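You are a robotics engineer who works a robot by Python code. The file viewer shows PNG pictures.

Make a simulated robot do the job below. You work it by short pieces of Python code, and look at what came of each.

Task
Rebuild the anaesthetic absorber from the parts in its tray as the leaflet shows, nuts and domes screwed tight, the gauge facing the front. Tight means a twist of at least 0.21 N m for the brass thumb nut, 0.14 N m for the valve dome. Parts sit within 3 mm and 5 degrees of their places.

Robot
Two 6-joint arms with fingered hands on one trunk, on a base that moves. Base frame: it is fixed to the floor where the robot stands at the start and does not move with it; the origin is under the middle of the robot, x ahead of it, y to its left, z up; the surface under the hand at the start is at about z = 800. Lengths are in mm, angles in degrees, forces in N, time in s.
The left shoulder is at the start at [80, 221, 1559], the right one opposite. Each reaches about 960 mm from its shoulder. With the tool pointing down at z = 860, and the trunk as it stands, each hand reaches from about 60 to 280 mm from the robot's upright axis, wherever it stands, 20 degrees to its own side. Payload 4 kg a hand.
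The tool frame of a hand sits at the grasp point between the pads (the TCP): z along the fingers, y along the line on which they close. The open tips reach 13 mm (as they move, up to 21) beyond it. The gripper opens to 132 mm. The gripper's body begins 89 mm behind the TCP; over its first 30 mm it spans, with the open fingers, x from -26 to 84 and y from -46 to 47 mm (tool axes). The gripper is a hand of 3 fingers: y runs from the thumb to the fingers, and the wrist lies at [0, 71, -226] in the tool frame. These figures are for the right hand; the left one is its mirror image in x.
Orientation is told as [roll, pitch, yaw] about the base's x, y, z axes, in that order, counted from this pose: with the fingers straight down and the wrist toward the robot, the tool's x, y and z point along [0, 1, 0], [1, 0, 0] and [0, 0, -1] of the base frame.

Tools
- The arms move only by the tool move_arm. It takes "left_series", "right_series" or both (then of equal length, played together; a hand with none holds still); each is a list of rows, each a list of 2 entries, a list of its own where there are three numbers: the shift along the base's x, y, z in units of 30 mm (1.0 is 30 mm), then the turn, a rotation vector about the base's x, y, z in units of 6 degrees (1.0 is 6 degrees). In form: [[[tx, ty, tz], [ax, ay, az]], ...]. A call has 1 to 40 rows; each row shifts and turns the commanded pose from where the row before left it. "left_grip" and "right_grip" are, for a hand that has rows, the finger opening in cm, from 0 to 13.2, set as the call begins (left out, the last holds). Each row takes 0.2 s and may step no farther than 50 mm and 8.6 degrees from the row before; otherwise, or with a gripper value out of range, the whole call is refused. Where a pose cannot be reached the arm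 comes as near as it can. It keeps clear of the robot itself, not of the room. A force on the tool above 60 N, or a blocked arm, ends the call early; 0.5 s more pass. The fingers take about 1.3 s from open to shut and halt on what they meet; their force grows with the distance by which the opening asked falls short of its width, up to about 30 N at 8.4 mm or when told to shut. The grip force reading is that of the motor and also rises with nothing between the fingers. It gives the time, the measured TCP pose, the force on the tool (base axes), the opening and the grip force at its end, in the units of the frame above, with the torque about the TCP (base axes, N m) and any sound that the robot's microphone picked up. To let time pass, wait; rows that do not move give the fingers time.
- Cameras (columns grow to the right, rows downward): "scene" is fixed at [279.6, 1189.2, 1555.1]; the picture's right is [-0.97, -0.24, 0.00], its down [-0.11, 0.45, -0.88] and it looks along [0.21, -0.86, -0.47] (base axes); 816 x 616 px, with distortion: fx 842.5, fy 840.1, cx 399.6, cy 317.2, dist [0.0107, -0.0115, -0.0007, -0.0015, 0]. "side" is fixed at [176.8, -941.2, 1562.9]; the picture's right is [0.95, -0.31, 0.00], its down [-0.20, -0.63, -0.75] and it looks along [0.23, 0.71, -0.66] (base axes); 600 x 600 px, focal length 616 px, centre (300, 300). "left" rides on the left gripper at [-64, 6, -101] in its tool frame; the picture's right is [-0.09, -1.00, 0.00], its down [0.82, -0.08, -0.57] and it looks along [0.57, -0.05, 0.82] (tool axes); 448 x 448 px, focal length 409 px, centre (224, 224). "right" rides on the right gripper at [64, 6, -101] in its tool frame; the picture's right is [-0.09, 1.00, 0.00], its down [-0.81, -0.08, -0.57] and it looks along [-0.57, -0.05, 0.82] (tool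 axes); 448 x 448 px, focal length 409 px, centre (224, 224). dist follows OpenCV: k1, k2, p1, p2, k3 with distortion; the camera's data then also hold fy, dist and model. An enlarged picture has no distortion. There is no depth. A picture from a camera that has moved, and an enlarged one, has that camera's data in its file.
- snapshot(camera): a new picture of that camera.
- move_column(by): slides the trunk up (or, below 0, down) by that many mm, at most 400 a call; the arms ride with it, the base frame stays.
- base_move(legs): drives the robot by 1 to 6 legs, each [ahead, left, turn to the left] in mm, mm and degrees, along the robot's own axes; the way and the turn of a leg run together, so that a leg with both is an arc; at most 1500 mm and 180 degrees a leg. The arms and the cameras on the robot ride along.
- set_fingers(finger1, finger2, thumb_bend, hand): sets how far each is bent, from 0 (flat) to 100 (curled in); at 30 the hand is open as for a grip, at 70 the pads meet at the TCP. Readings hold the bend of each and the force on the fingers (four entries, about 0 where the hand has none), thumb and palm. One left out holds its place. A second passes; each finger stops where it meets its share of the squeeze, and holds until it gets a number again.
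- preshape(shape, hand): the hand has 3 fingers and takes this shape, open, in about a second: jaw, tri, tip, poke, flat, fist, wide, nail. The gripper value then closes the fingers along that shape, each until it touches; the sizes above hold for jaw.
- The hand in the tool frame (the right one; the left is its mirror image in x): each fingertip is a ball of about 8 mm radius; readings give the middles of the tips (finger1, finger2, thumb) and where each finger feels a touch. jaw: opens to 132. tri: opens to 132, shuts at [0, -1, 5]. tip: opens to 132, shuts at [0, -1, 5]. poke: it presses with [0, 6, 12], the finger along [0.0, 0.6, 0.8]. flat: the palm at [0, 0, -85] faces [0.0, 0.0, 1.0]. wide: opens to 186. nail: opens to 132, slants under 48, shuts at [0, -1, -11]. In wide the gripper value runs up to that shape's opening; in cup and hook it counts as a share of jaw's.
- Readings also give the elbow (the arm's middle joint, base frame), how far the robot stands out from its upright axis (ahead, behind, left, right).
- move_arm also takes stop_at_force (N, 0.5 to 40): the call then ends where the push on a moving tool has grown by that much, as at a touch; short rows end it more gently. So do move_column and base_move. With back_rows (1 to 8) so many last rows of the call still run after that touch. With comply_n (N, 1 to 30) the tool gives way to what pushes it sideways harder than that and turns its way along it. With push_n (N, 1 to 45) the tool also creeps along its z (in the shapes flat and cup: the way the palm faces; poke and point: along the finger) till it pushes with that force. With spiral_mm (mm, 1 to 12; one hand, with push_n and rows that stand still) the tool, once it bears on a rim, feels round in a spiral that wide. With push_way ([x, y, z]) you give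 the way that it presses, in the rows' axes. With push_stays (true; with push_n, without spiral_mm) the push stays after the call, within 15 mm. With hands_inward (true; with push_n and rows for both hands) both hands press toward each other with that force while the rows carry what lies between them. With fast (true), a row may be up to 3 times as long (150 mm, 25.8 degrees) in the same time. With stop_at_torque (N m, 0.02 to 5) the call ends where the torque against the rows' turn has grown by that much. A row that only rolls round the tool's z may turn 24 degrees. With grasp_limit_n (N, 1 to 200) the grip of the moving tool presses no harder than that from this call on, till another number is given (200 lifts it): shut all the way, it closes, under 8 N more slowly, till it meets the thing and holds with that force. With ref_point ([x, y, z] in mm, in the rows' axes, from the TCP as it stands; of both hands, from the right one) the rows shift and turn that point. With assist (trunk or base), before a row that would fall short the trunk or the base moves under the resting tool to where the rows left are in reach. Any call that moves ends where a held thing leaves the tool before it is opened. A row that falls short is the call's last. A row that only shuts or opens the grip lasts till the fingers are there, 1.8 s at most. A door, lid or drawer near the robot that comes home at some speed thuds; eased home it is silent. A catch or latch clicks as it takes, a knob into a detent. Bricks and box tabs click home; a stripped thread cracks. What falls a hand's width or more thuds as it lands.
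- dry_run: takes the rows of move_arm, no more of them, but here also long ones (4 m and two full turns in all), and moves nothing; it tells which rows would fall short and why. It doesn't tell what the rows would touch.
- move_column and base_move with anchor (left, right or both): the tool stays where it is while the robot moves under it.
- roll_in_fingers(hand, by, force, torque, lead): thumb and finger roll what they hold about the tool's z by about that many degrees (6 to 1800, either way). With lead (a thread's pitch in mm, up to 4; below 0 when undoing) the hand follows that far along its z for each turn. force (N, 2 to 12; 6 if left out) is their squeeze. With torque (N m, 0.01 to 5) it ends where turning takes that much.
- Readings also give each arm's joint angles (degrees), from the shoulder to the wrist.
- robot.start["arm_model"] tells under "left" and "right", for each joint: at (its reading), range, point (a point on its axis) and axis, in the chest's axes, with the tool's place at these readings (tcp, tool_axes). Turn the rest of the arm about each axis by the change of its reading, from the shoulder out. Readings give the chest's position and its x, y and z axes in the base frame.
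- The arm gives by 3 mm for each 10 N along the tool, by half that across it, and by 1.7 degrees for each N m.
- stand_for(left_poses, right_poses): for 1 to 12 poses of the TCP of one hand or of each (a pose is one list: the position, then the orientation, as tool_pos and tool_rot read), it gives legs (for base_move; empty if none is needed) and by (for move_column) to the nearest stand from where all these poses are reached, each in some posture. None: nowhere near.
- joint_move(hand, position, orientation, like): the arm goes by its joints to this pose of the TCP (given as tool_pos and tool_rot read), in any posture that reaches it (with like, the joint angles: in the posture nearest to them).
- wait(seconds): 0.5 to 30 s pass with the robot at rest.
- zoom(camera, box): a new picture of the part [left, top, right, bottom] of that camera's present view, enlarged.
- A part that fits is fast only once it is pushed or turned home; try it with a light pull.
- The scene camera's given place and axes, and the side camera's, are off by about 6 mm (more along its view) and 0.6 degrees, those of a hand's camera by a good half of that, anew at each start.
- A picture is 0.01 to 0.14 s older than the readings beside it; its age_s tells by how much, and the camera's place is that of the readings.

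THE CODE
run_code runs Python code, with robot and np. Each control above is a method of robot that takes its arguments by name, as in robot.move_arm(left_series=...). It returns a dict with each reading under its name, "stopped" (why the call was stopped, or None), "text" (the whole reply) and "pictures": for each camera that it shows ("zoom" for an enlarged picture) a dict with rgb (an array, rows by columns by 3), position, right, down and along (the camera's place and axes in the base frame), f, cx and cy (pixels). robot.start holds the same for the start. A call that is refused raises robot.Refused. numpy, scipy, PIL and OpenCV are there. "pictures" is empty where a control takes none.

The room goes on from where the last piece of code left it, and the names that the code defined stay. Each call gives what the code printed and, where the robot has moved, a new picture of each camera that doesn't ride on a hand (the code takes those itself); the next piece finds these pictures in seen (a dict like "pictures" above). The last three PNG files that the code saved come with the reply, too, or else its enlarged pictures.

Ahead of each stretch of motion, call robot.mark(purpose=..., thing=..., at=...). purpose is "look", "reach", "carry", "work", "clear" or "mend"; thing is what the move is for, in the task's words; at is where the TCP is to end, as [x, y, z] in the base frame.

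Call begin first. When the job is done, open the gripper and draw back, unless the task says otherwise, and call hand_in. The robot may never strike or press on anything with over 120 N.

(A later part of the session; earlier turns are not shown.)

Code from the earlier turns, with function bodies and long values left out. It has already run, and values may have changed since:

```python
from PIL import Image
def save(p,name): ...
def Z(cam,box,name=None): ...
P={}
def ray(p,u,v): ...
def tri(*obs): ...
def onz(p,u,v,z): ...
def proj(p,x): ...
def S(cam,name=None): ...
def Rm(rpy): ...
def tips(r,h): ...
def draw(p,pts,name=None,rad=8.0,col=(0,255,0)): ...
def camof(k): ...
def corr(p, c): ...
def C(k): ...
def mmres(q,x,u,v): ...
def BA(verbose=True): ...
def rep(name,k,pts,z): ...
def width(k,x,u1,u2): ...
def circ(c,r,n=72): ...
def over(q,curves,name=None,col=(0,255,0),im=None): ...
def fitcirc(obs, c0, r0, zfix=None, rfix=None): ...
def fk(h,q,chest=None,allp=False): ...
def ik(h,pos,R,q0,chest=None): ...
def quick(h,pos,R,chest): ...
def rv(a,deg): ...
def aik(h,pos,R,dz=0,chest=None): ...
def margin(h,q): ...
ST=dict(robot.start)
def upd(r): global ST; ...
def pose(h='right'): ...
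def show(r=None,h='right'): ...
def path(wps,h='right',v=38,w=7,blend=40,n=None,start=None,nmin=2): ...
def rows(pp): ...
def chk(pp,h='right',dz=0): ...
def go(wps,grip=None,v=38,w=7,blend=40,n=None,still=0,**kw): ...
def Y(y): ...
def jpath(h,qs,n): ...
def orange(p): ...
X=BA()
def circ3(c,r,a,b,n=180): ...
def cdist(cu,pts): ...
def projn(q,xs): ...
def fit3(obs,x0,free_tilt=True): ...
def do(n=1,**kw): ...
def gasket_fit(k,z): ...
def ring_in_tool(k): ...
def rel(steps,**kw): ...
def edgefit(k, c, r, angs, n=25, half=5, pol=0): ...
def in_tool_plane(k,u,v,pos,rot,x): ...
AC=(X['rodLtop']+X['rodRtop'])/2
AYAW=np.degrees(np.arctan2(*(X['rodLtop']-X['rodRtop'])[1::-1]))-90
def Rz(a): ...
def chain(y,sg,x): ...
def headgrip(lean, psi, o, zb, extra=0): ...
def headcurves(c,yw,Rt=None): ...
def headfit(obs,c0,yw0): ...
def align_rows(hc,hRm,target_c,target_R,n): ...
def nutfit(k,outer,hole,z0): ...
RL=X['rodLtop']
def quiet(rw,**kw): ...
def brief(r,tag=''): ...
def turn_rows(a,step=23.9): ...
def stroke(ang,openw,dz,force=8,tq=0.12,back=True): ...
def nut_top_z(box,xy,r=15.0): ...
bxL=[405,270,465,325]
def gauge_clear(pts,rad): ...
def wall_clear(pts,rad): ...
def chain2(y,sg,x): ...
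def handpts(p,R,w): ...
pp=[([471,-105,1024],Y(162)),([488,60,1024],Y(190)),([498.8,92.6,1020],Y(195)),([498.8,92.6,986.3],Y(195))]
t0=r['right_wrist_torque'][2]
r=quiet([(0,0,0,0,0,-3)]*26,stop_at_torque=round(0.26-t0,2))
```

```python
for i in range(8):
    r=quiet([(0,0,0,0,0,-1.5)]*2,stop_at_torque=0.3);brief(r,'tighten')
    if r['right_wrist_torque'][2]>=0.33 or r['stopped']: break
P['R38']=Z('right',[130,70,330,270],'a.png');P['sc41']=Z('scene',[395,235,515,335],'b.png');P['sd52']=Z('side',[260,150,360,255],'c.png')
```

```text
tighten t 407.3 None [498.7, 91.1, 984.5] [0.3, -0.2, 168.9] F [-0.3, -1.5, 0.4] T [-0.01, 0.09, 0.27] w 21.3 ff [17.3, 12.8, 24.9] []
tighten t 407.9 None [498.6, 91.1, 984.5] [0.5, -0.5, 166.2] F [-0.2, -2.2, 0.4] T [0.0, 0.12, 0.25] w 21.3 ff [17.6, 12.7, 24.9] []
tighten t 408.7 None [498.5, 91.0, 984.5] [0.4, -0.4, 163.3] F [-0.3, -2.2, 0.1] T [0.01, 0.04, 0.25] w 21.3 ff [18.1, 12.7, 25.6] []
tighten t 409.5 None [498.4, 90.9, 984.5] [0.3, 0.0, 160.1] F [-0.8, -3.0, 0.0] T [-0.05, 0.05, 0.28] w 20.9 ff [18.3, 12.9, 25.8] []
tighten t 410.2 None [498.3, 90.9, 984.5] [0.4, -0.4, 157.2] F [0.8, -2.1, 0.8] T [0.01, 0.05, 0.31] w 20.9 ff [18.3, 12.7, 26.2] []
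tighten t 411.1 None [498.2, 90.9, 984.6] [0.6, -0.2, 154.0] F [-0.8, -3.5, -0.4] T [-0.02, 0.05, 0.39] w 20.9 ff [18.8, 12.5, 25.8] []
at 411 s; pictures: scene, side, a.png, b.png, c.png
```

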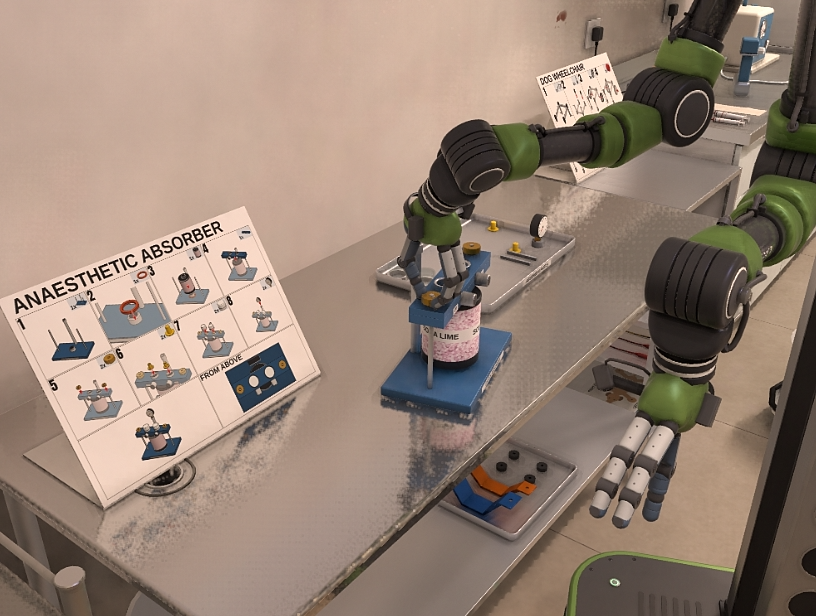

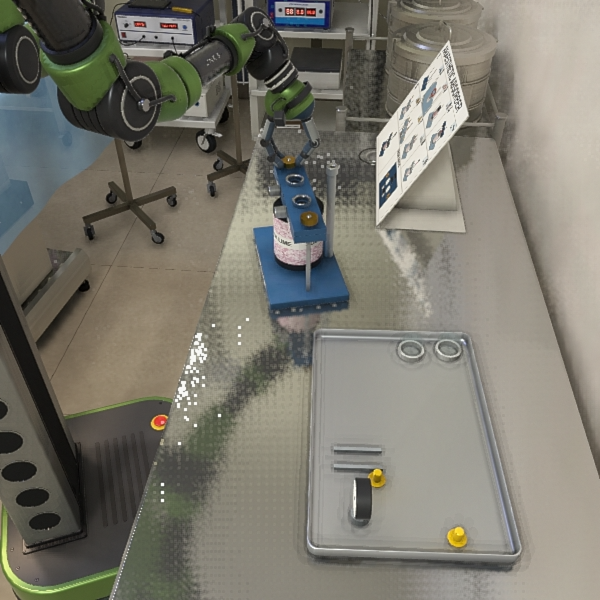

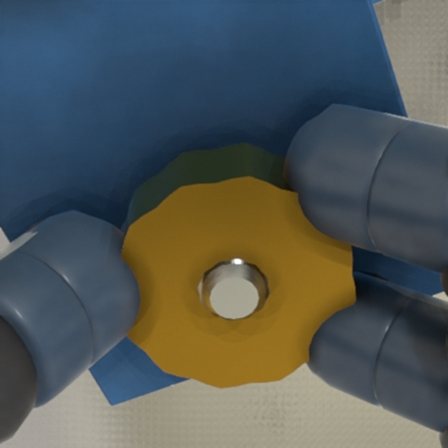

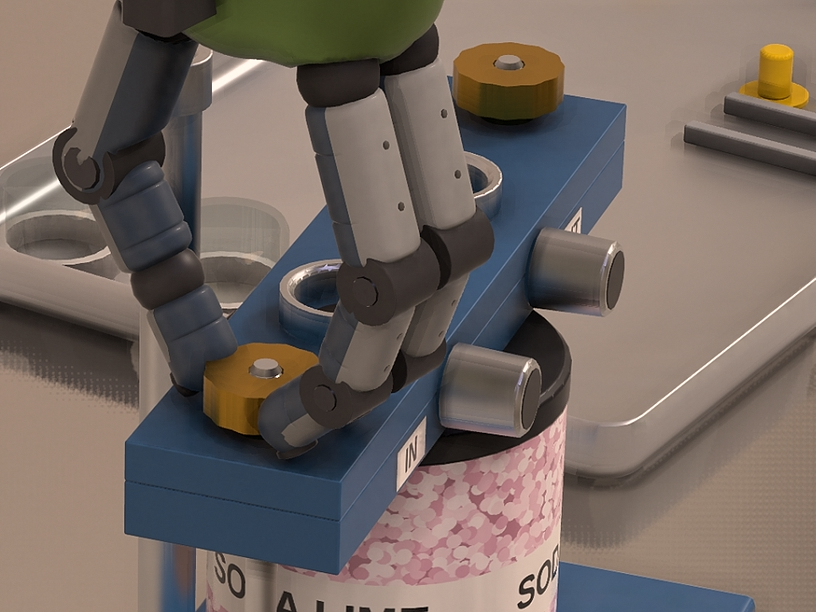

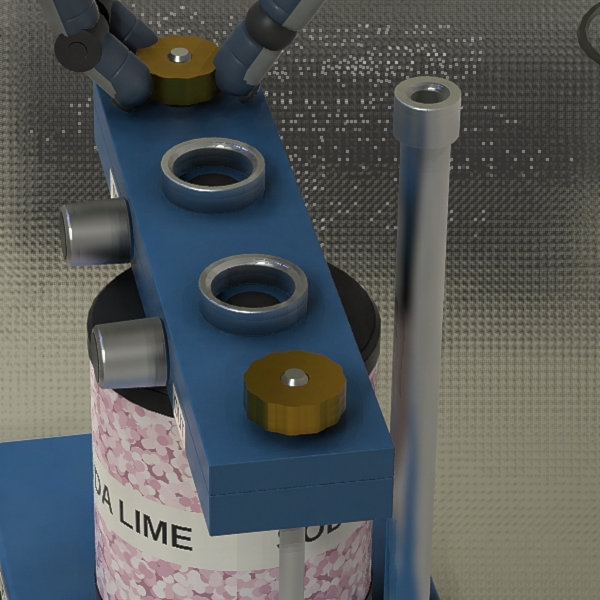

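```python
hc,hRm=headfit([('sc41','tBL',126,443),('sc41','tFL',342,483),('sc41','bFL',339,574),('sc41','bBL',125,534),('sc41','tFR',626,103),
('sd52','tFR',208,466),('sd52','tBR',393,449),('sd52','bFR',210,535),('sd52','bBR',391,517),('sd52','sR',254,283),('sd52','sL',213,163)],AC-[0,0,15],AYAW)
SL=hc+hRm@np.array([0,37,9.1]);SR=hc+hRm@np.array([0,-37,9.1]);print(SL,SR,onz(C('sd52'),213,163,978.8),onz(C('sd52'),254,283,978.8))
c=onz(C('R19'),185,134,839.2);print('collar',c,'inner d',np.linalg.norm(onz(C('R19'),123,134,838)-onz(C('R19'),247,134,838)))
for z in (833,831,829,827,825): print(z,onz(C('R19'),187,126.5,z)-c,np.linalg.norm(onz(C('R19'),148,126,z)-onz(C('R19'),226,126,z)))
DA=X['discA'].copy();DB=X['discB'].copy()
for yw in (90,105,120,130):
    hp,hr=handpts(np.r_[DA[:2],825],Y(yw),26);print(yw,round(gauge_clear(hp,hr),1),int(margin('right',aik('right',[*DA[:2],825],Y(yw),0,ST['chest position']))))
for dz in (-40,-60,-80,-100):
    print(dz,[(yw,int(margin('right',aik('right',[*DB[:2],825],Y(yw),dz,ST['chest position'])))) for yw in (75,90,105,115,125)])
for yw in (75,90,105,115,125):
    hp,hr=handpts(np.r_[DB[:2],825],Y(yw),24);print(yw,round(wall_clear(hp,hr),1))
```

```text
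head [485.15  -5.12 969.69  -0.11   0.16  -8.17] res [0.33 0.46 0.44 0.34 0.09 0.59 0.56 0.62 0.59 0.5  0.21]
[490.43  31.51 978.72] [479.92 -41.74 978.86] [490.63  31.45 978.8 ] [480.24 -42.36 978.8 ]
collar [ 532.74 -511.36  839.2 ] inner d 26.59625464030186
833 [ 0.62  0.57 -6.2 ] 17.53078605858139
831 [ 1.31  1.03 -8.2 ] 17.930427266326653
829 [  1.99   1.49 -10.2 ] 18.330068474071798
827 [  2.68   1.96 -12.2 ] 18.729709681817145
825 [  3.36   2.42 -14.2 ] 19.12935088956241
90 17.2 51
105 24.9 54
120 31.7 35
130 29.3 16
-40 [(75, -99), (90, -99), (105, 22), (115, 28), (125, 19)]
-60 [(75, -99), (90, 27), (105, 35), (115, 34), (125, 15)]
-80 [(75, 28), (90, 38), (105, 43), (115, 30), (125, 13)]
-100 [(75, 38), (90, 45), (105, 41), (115, 27), (125, 11)]
75 -3.4
90 -2.2
105 0.3
115 2.7
125 5.7
at 411 s; pictures: none, as the robot has not moved
```

```python
SL=np.array([490.5,31.5,978.75]);SR=np.array([480.1,-42.1,978.8])
robot.mark(purpose='clear',thing='brass thumb nut',at=[497,88,1025])
r=quiet([(0,0.5,0,0,0,3),(0,0,0)],grip=38);brief(r)
pp=[([497,90,1032],Y(155)),([455,-150,1030],Y(135)),([440,-400,960],Y(120)),([*DA[:2],900],Y(115)),([*DA[:2],852],Y(115))]
chk(path(pp,v=44,blend=40))
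robot.mark(purpose='reach',thing='valve disc',at=[*DA[:2],852])
go(pp,v=44,blend=40)
P['R39']=Z('right',[100,0,360,260]);Image.fromarray(over(C('R39'),[circ(DA,6),circ([*DA[:2],807],12.2)])).resize((896,896),Image.LANCZOS).save('a.png')
```

```text
t 412.8 None [499.2, 91.4, 985.1] [0.4, 0.0, 156.5] F [0.0, 0.0, -0.3] T [0.02, -0.01, -0.01] w 39.5 ff [0.0, 0.0, 0.0] []
n 19 margins [37, 35, 31, 28, 27, 26, 27, 27, 29, 33, 37, 39, 41, 39, 37, 35, 33, 34, 37, 38] max joint step 9.1 end q [  34.75    6.47    0.     66.89  -29.36  -41.43 -133.09]
t 417.6 stop: None | pos [437.0, -508.8, 851.3] rot [0.1, -0.2, 115.0] F [0.9, 1.0, 0.4] T [0.03, 0.03, -0.01] w 39.5 gf 0.2 ff [0.1, 0.0, 0.1, 0.1, 0.1, 0.0] tips [[11.8, 27.2, 5.6], [-11.6, 27.5, 5.5], [0.5, -27.9, 3.9]] q [34.3, 6.1, 0.0, 67.6, -29.3, -42.0, -133.0] chest [1.1, -1.5, 1579.5]
    ["right joints allow a turn about the tool's z of: [120.0, -20.0]"]
at 418 s; pictures: scene, side, a.png
```

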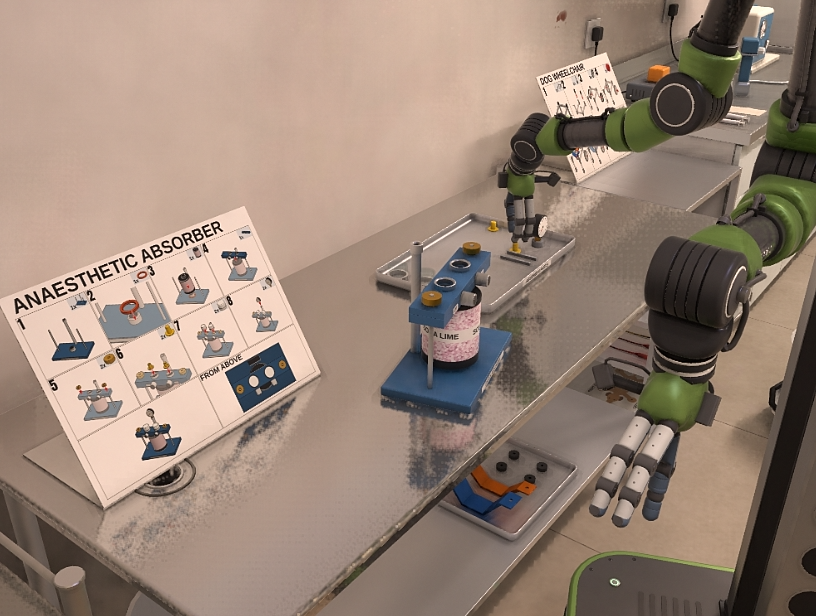

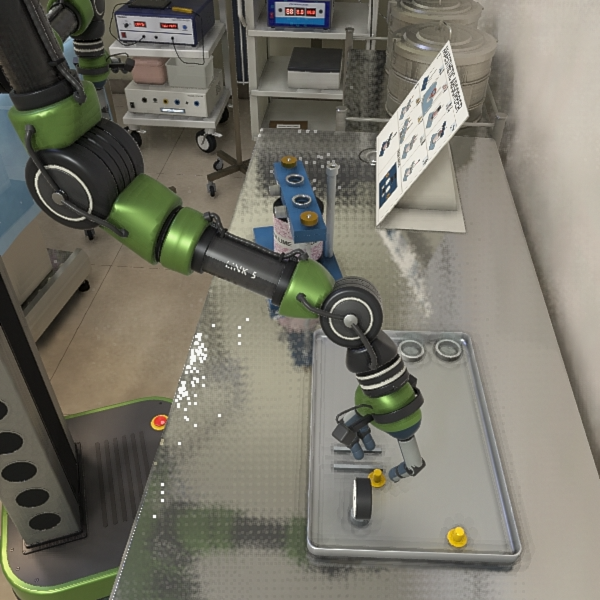

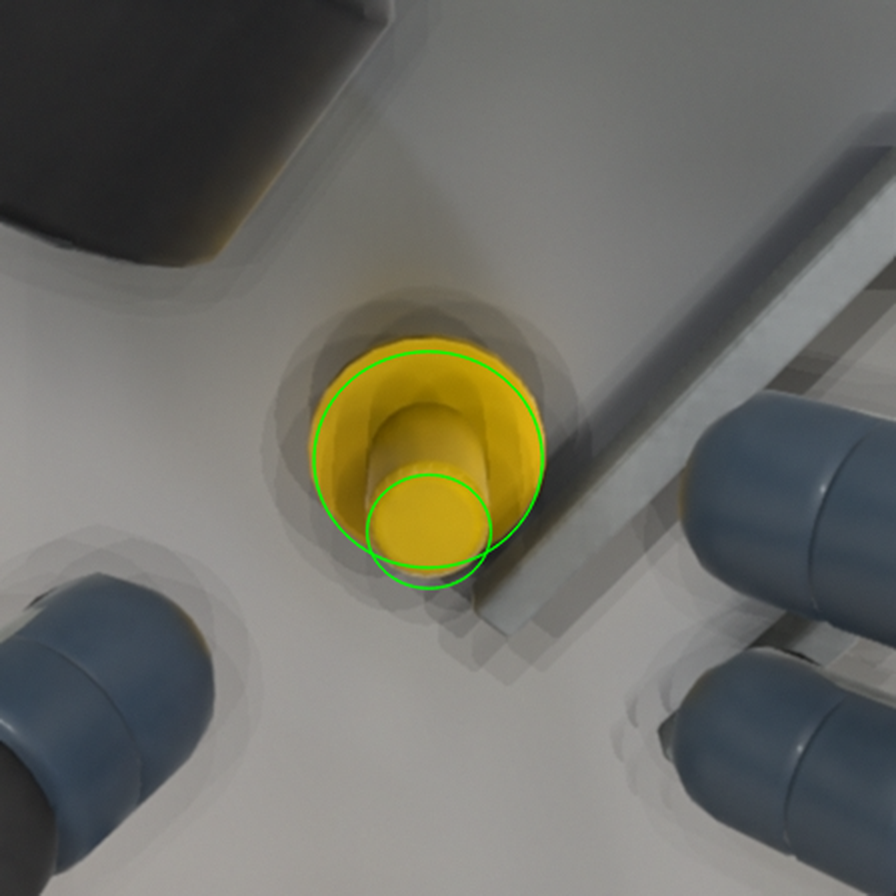

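```python
c=onz(C('R39'),214.5,259.5,823.9);print(c)
R=Y(115);tg=c[:2]-(R@np.array([-.4,3.3,0]))[:2]
robot.mark(purpose='reach',thing='valve disc',at=[*tg,824.5])
go([([*tg,836],R),([*tg,824.5],R)],grip=20,v=10,blend=6,still=1)
P['R40']=Z('right',[130,70,330,270],'a.png');P['sc42']=Z('scene',[490,215,545,265],'b.png')
```

```text
[ 435.03 -509.08  823.9 ]
t 419.3 stop: None | pos [436.0, -512.4, 825.6] rot [0.2, -0.2, 115.1] F [0.7, -0.4, 0.0] T [0.01, 0.0, 0.01] w 19.4 gf 0.1 ff [0.0, 0.0, 0.0, 0.0, 0.0, 0.0] tips [[11.3, 18.4, 5.0], [-12.1, 17.3, 5.0], [0.1, -19.4, 4.2]] q [34.8, 8.6, 0.0, 59.7, -32.4, -37.1, -129.2] chest [1.1, -1.6, 1579.5]
    ["right joints allow a turn about the tool's z of: [90.0, -20.0]"]
at 419 s; pictures: scene, side, a.png, b.png
```

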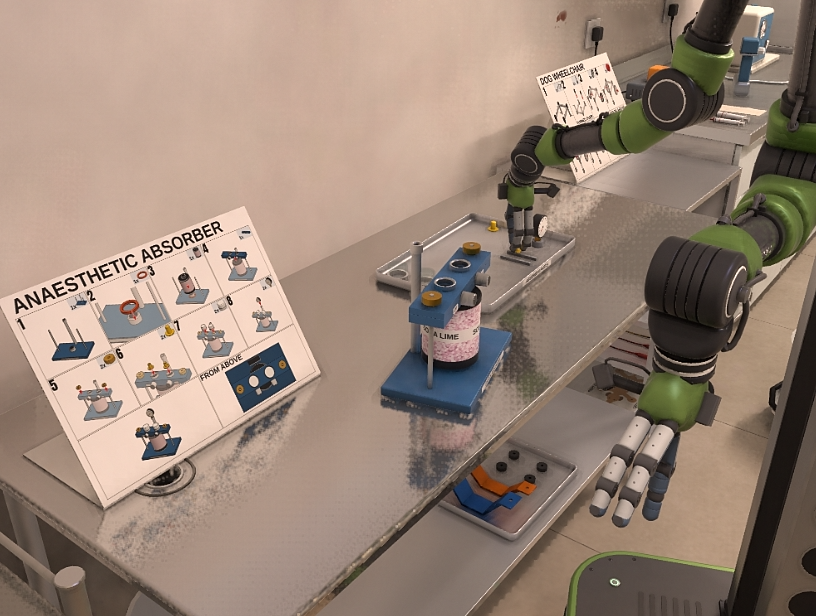

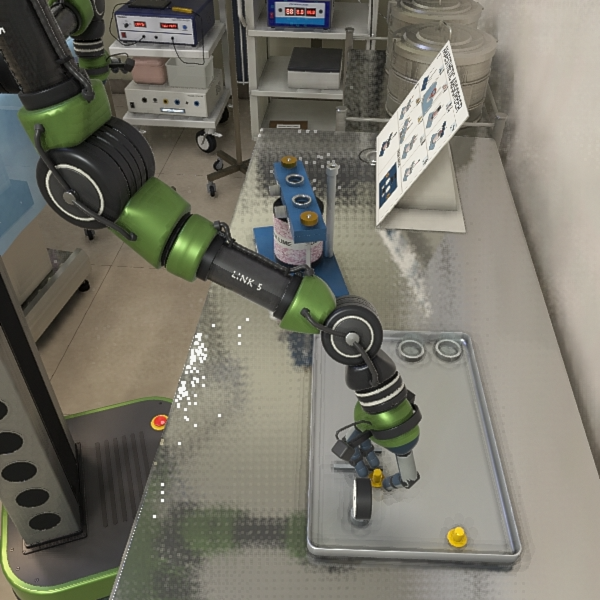

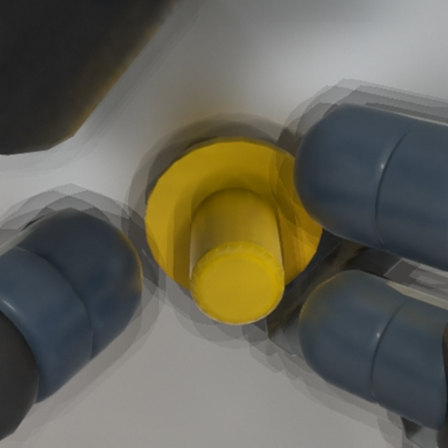

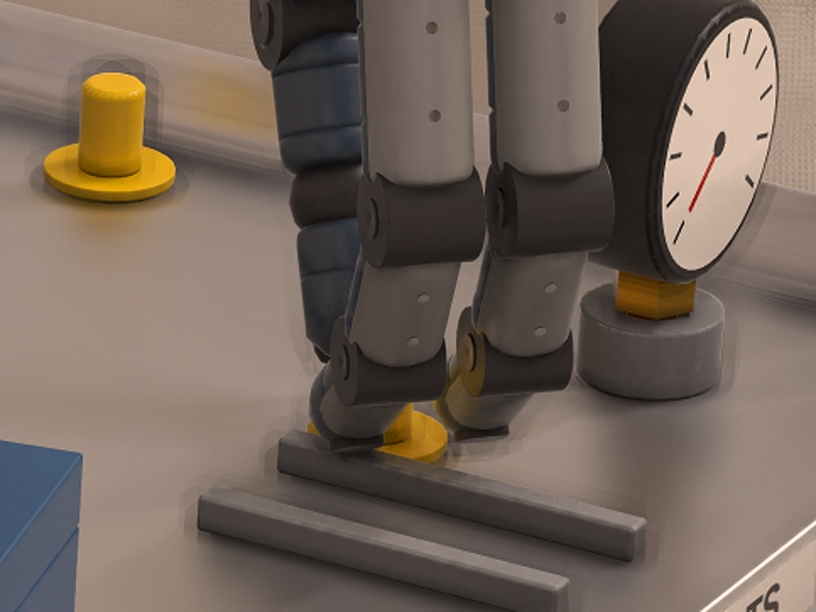

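```python
do(1,grip=0,grasp_limit_n=4)
P['R41']=Z('right',[130,70,330,270],'a.png')
```

```text
t 420.8 stop: None | pos [436.0, -512.4, 825.7] rot [0.2, -0.2, 115.1] F [0.9, 0.5, -0.4] T [0.01, 0.01, 0.01] w 1.7 gf 3.5 ff [0.8, 3.0, 0.1, 0.0, 3.0, 0.0] tips [[12.2, 8.3, 4.9], [-11.8, 10.0, 5.3], [0.0, -9.0, 3.9]] q [34.8, 8.5, 0.0, 59.8, -32.3, -37.1, -129.3] chest [1.0, -1.5, 1579.5]
    ["right joints allow a turn about the tool's z of: [90.0, -20.0]"]
at 421 s; pictures: scene, side, a.png
```

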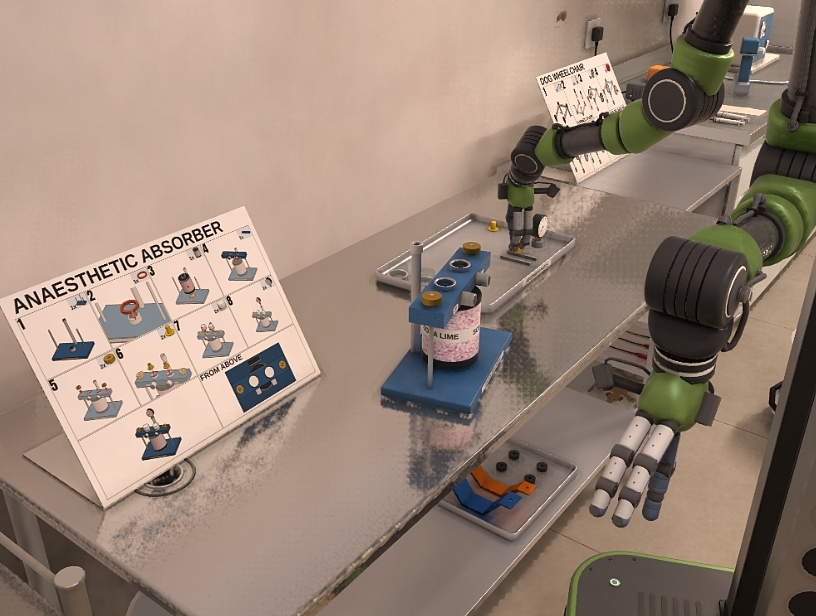

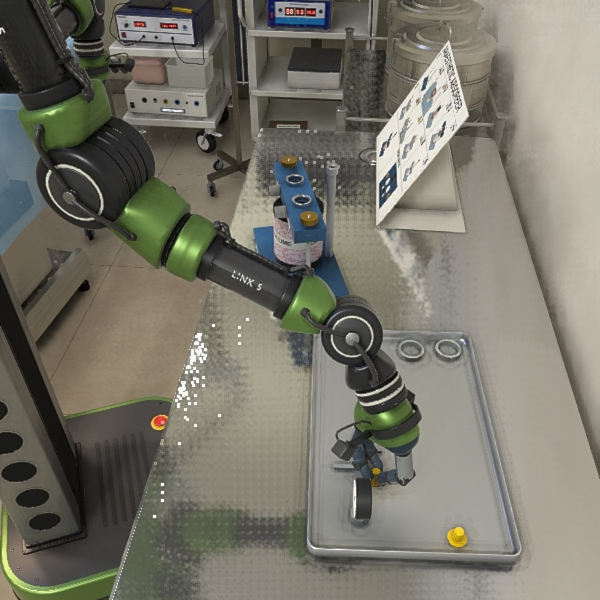

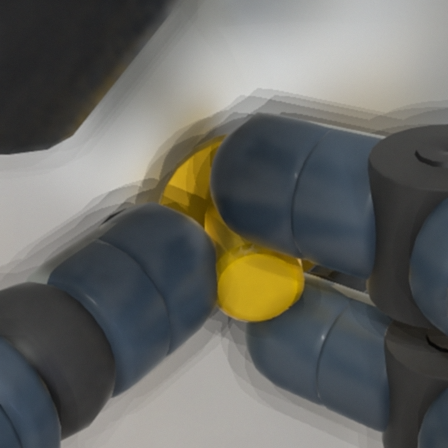

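```python
robot.mark(purpose='carry',thing='valve disc',at=[*SL[:2],1008])
rel([(0,0,3),(0,0,8),(0,0,14),(0,0,16),(0,0,12)])
P['R42']=Z('right',[130,70,330,270],'a.png');P['sc43']=Z('scene',[490,195,545,245],'b.png');P['sd53']=Z('side',[345,410,415,480],'c.png')
```

```text
t 422.2 stop: None | pos [435.6, -511.7, 878.0] rot [0.2, -0.2, 115.1] F [-0.3, 1.1, -1.0] T [-0.02, -0.01, 0.01] w 2.0 gf 4.2 ff [1.0, 3.4, 0.0, 0.0, 3.9, 0.0] tips [[12.9, 7.9, 5.1], [-11.8, 10.0, 5.3], [0.0, -9.0, 3.9]] q [34.9, 4.7, 0.0, 74.0, -26.6, -46.1, -137.0] chest [0.8, -1.4, 1579.5]
    ["right joints allow a turn about the tool's z of: [330.0, -20.0]"]
at 422 s; pictures: scene, side, a.png, b.png, c.png
```

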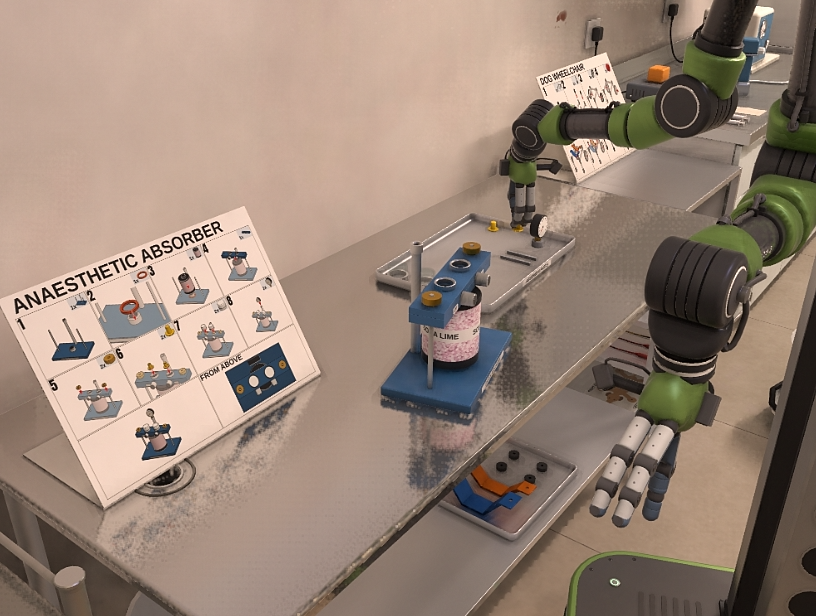

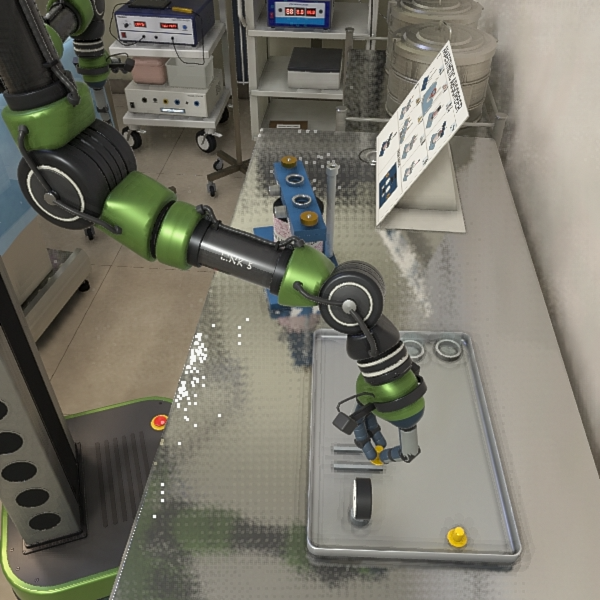

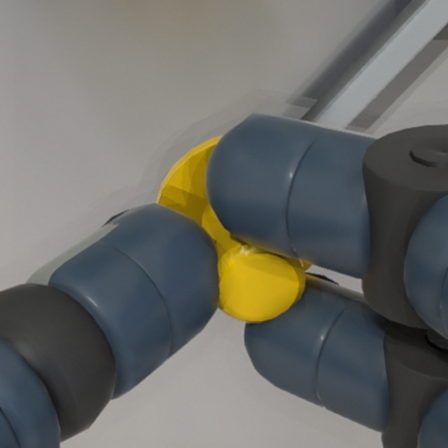

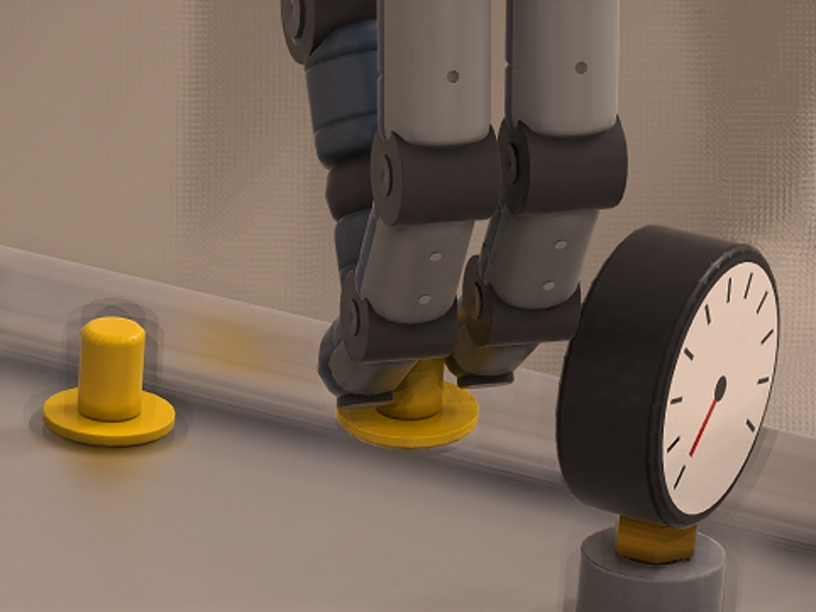

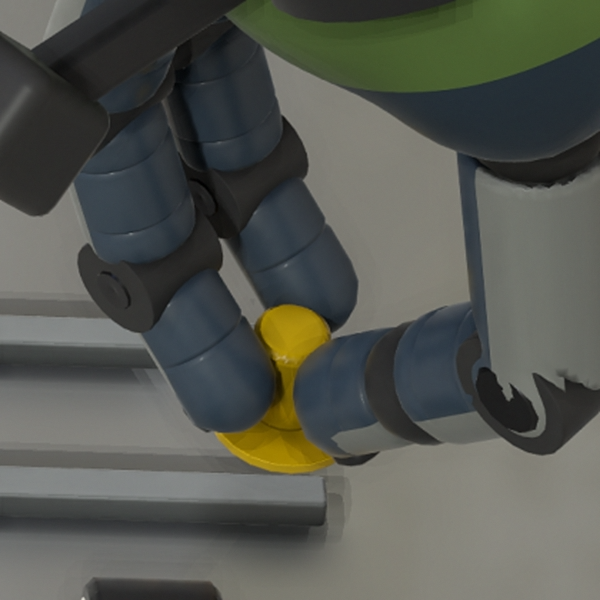

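```python
p,R=pose();dT=R.T@(onz(C('R42'),261,284,p[2]-1.7)-p);print(dT)
Rp=Y(165);tg=SL[:2]-(Rp@np.array([dT[0],dT[1]-.7,0]))[:2]
pp=[([440,-440,950],Y(118)),([462,-180,1040],Y(145)),([*(tg-[6,15]),1040],Rp),([*tg,1025],Rp),([*tg,1006.5],Rp)]
chk(path(pp,v=42,blend=40))
go(pp,v=42,blend=40,still=1)
bxS=[415,250,475,305]
P['sc44']=Z('scene',bxS,'a.png');P['sd54']=Z('side',[265,145,325,205],'b.png')
```

```text
[0.01 4.82 1.72]
n 17 margins [35, 35, 34, 35, 35, 35, 36, 37, 36, 35, 34, 34, 34, 34, 34, 36, 39, 40] max joint step 8.0 end q [ -37.68    9.04    0.     89.84  -31.9   -74.62 -125.42]
t 426.1 stop: None | pos [495.4, 30.9, 1006.2] rot [-0.4, -0.2, 164.7] F [-0.6, -0.4, 0.2] T [-0.02, 0.02, 0.0] w 1.7 gf 4.0 ff [0.9, 3.5, 0.0, 0.0, 3.5, 0.0] tips [[12.9, 7.9, 5.1], [-11.8, 10.0, 5.3], [0.0, -9.0, 3.9]] q [-37.8, 8.7, 0.0, 90.8, -31.8, -75.0, -125.1] chest [2.2, -0.2, 1579.3]
    ["right joints allow a turn about the tool's z of: [70.0, -40.0]"]
at 426 s; pictures: scene, side, a.png, b.png
```

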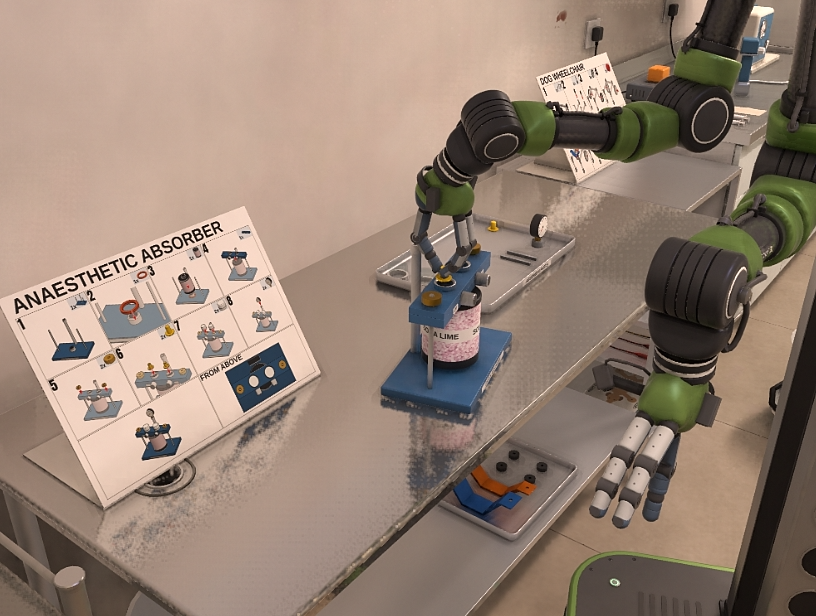

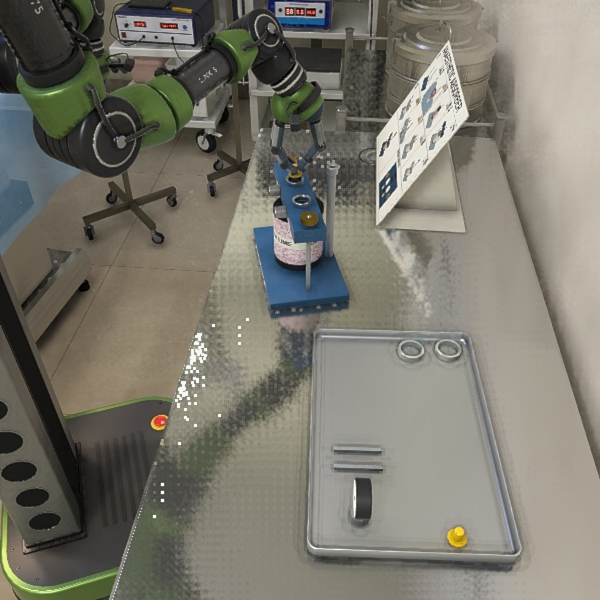

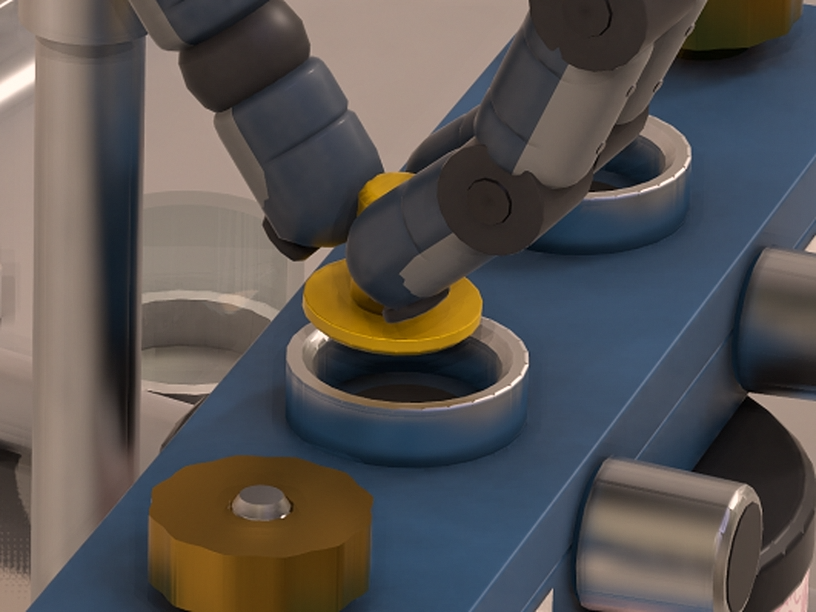

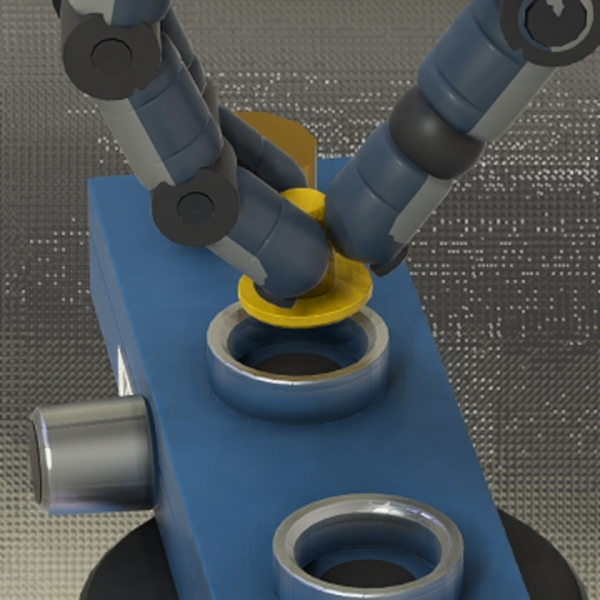

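```python
xd,e=fit3([(C('sc44'),11.9,[(303,298),(320,268),(345,259),(483,303),(470,279),(330,327),(393,341),(450,332)]),(C('sd54'),11.9,[(238,284),(372,283),(360,262),(305,317),(265,308),(345,308)])],SL+[0,0,9]);print('disc',xd,e)
xs,e=fit3([(C('sc44'),16.2,[(287,357),(528,359),(407,408),(340,398),(480,397),(505,326),(305,327)]),(C('sd54'),16.2,[(208,339),(388,335),(298,383),(245,372),(355,369),(225,308),(372,308)])],SL,False);print('seat',xs,e,SL)
d=xs[:2]-xd[:2];print(d)
over(C('sc44'),[circ3(xd[:3],11.9,xd[3],xd[4]),circ(xs[:3],16.2)],'a.png');over(C('sd54'),[circ3(xd[:3],11.9,xd[3],xd[4]),circ(xs[:3],16.2)],'b.png');
```

```text
disc [492.76  33.04 988.23  -3.63  -2.33] 0.4489170053020593
seat [490.65  31.52 978.78   0.    -0.  ] 0.4475273493176367 [490.5   31.5  978.75]
[-2.11 -1.52]
at 426 s; pictures: a.png, b.png
```

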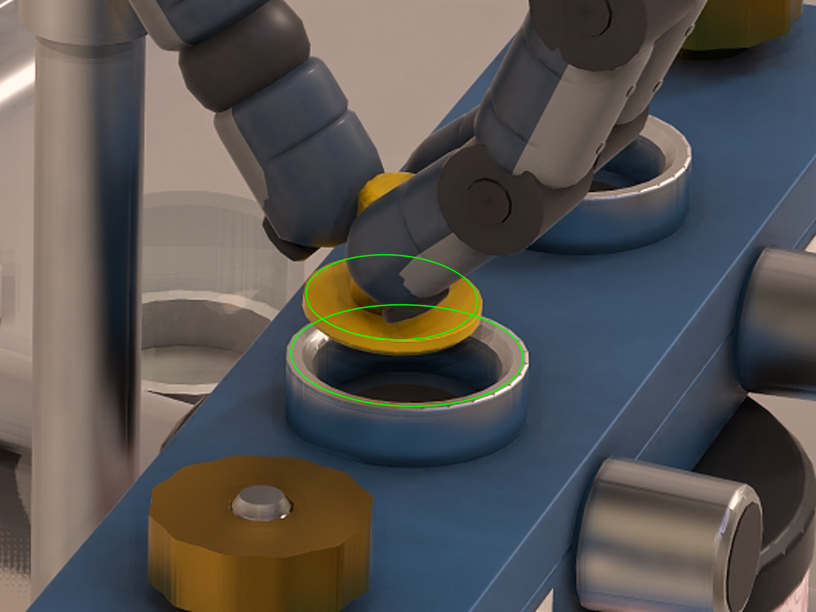

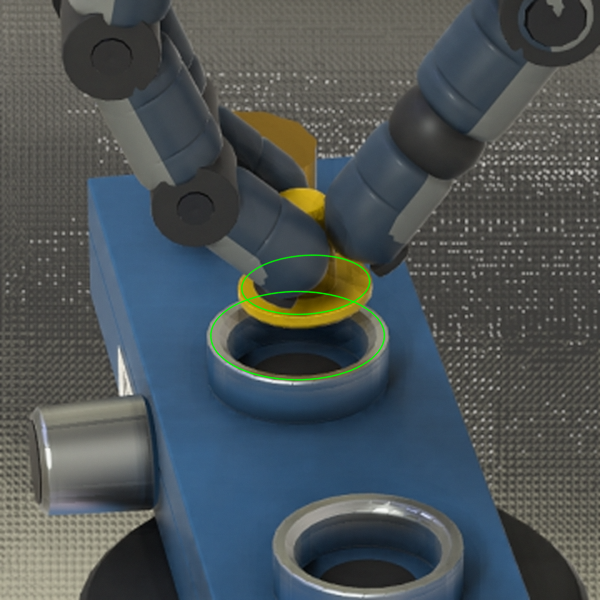

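```python
r=rel([(-1.2,-.9,-1),(-1,-.7,-2),(0,0,-2.5),(0,0,-2.5)]+[(0,0,-1.4)]*4,stop_at_force=2)
P['sc45']=Z('scene',bxS,'a.png');P['sd55']=Z('side',[265,145,325,205],'b.png')
```

```text
t 428.8 stop: None | pos [492.3, 29.3, 993.4] rot [-0.5, -0.2, 164.7] F [-0.9, 0.5, -0.1] T [-0.01, -0.01, 0.0] w 1.7 gf 4.3 ff [0.9, 3.7, 0.1, 0.0, 3.5, 0.0] tips [[12.9, 7.9, 5.1], [-11.8, 10.0, 5.3], [0.0, -9.0, 3.9]] q [-37.7, 8.0, 0.0, 89.5, -32.1, -73.2, -124.1] chest [2.4, 0.2, 1579.3]
    ["right joints allow a turn about the tool's z of: [70.0, -40.0]"]
at 429 s; pictures: scene, side, a.png, b.png
```

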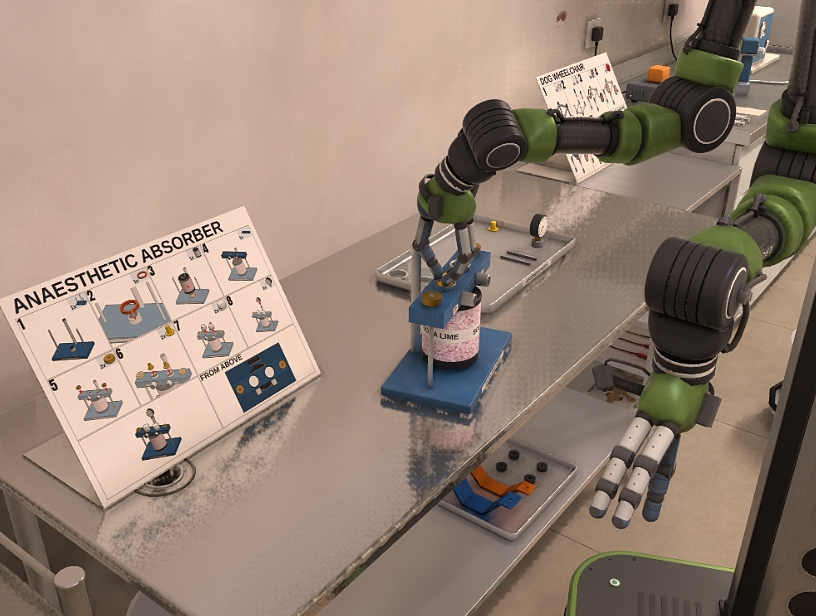

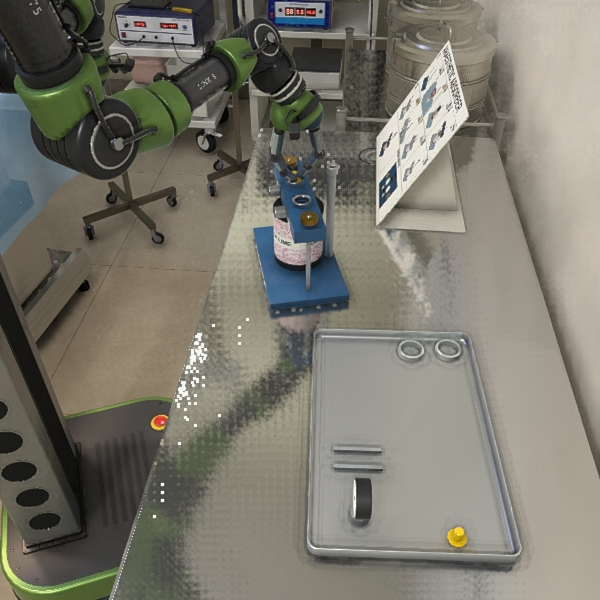

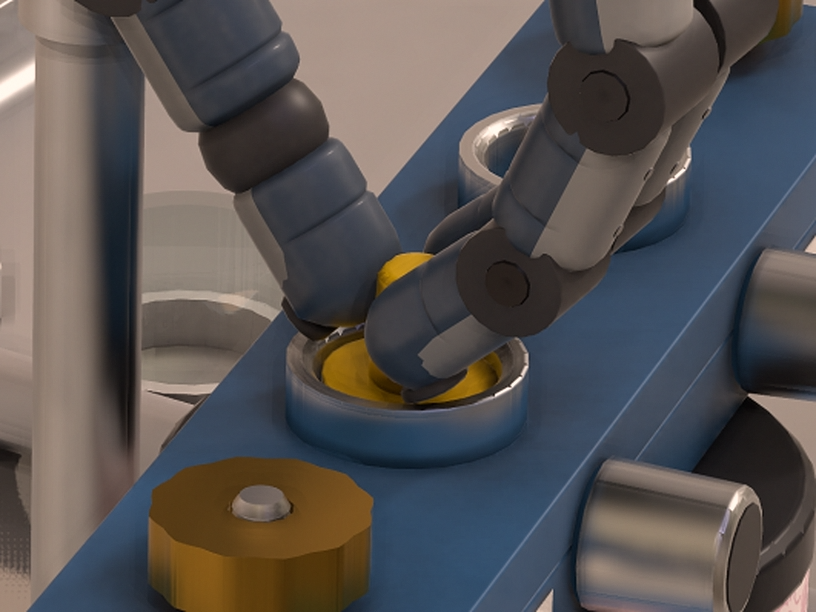

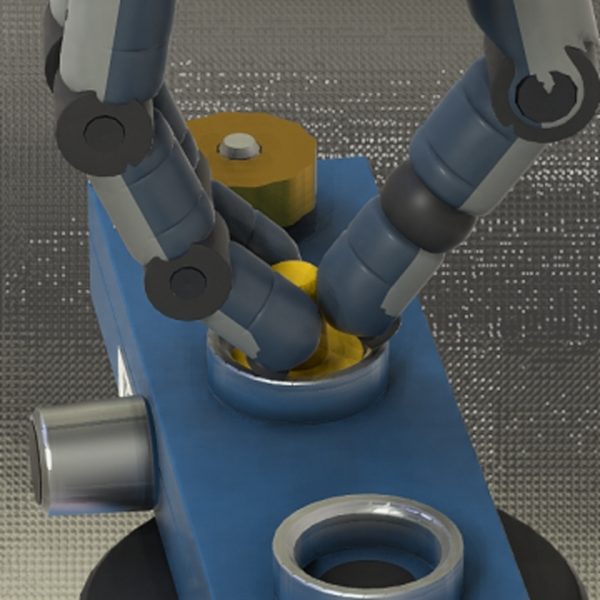

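```python
robot.mark(purpose='clear',thing='valve disc',at=[491,28,1030])
r=quiet([(0,0,.3),(0,0,.7),(0,0,1)],grip=22);brief(r)
R=Y(120);tg=DB[:2]-(R@np.array([-.2,3,0]))[:2]
pp=[([489,28,1040],Y(160)),([465,-200,1035],Y(138)),([490,-520,960],Y(121)),([*tg,935],R),([*tg,918],R)]
chk(path(pp,v=44,blend=40));print(aik('right',[*tg,824.5],R,-70,ST['chest position']))
robot.mark(purpose='reach',thing='valve disc',at=[*tg,848])
go(pp,v=44,blend=40)
P['sc46']=Z('scene',bxS);P['sd56']=Z('side',[265,145,325,205]);save(P['sc46'],'a.png');save(P['sd56'],'b.png')
```

```text
t 430.5 None [491.3, 28.4, 995.7] [-0.5, -0.2, 164.7] F [-0.7, 0.6, -0.6] T [-0.05, 0.01, -0.01] w 22.4 ff [0.0, 0.0, 0.1] []
n 19 margins [41, 38, 33, 31, 31, 32, 32, 34, 36, 38, 34, 32, 29, 27, 25, 24, 21, 19, 19, 20] max joint step 9.7 end q [  41.48   24.8     0.     52.36  -18.48  -40.28 -151.34]
[  41.48   27.05    0.     44.5   -20.94  -34.99 -148.24]
t 435.6 stop: None | pos [502.2, -622.9, 917.6] rot [0.2, 0.2, 120.0] F [-0.1, -0.5, -0.5] T [0.0, 0.0, -0.01] w 22.5 gf 0.0 ff [0.0, 0.0, 0.0, 0.0, 0.1, 0.0] tips [[12.5, 19.5, 5.0], [-11.4, 19.0, 6.5], [0.8, -19.6, 4.2]] q [41.3, 24.1, 0.0, 54.0, -18.6, -40.8, -151.4] chest [2.8, -0.9, 1578.7]
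    ["right joints allow a turn about the tool's z of: [60.0, -10.0]"]
at 436 s; pictures: scene, side, a.png, b.png
```

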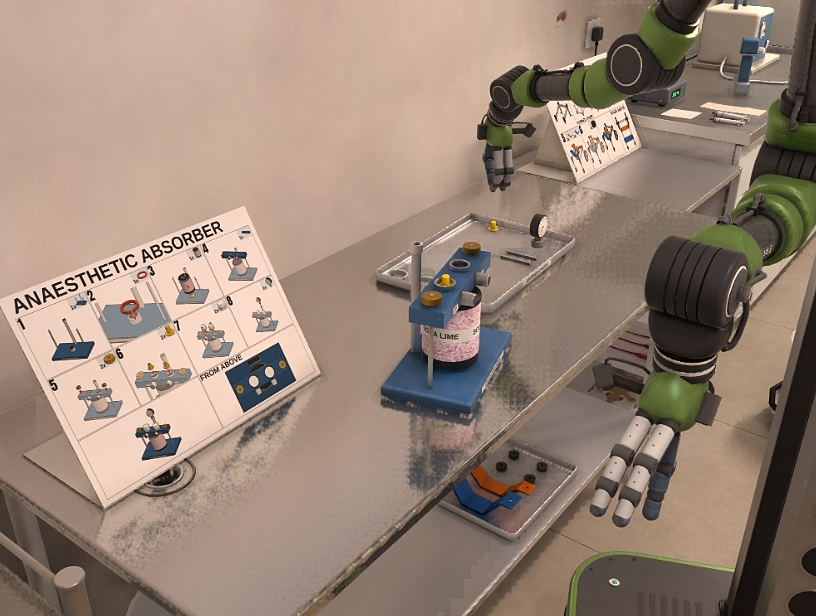

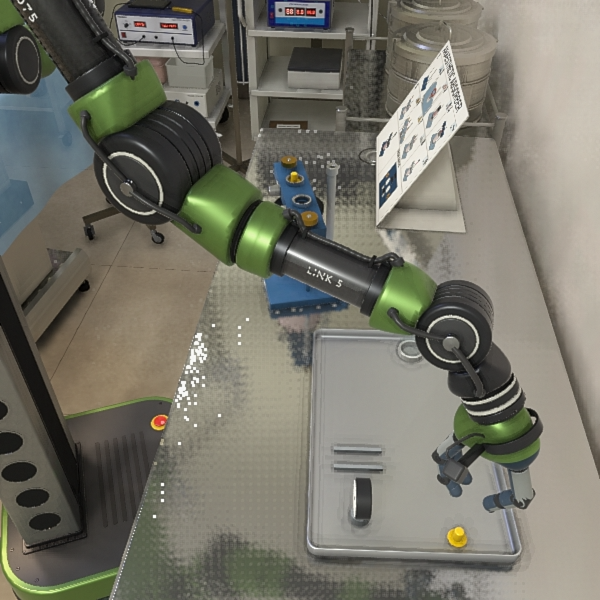

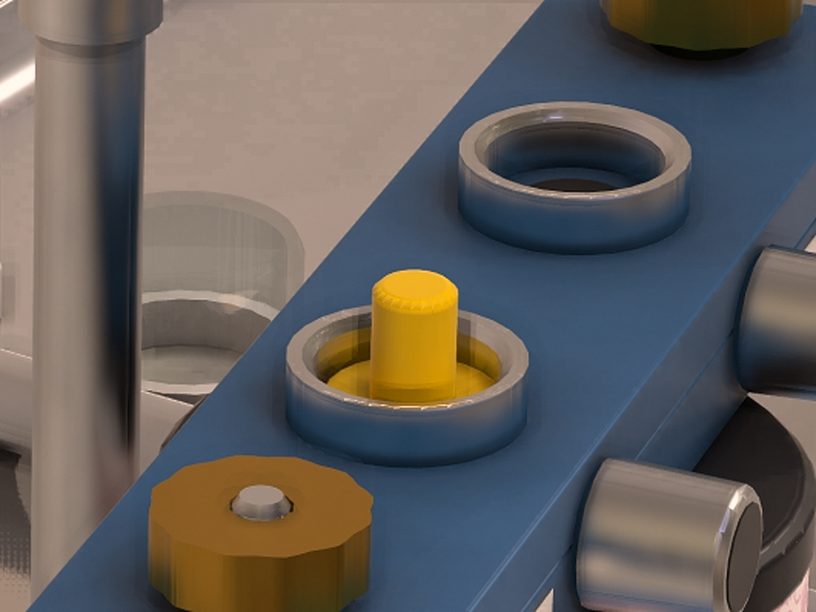

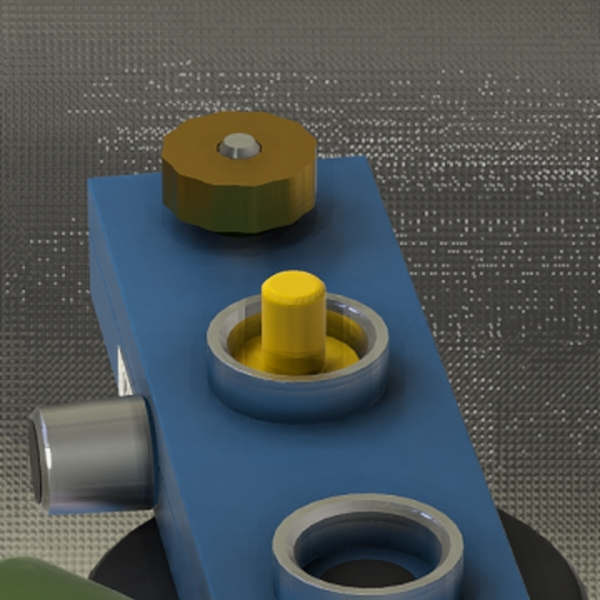

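```python
print('disc 1 top',tri((C('sc46'),415,286),(C('sd56'),294,284)),SL)
r=upd(robot.move_column(by=-66));show(r)
P['R43']=Z('right',[100,0,360,260]);Image.fromarray(over(C('R43'),[circ(DB,6),circ([*DB[:2],807],12.2)])).resize((896,896),Image.LANCZOS).save('a.png')
```

```text
disc 1 top (array([489.89,  31.54, 989.6 ]), [0.1051465599572686, 0.10514655995743763]) [490.5   31.5  978.75]
t 437.1 stop: None | pos [503.2, -623.2, 851.6] rot [0.2, 0.2, 120.0] F [0.6, 0.0, -0.3] T [-0.03, -0.03, -0.02] w 22.5 gf 0.0 ff [0.0, 0.0, 0.0, 0.0, 0.0, 0.0] tips [[12.5, 19.5, 5.0], [-11.4, 19.0, 6.5], [0.8, -19.6, 4.2]] q [41.3, 24.3, 0.0, 53.1, -18.8, -40.2, -151.0] chest [2.0, 0.1, 1515.9]
at 437 s; pictures: scene, side, a.png
```

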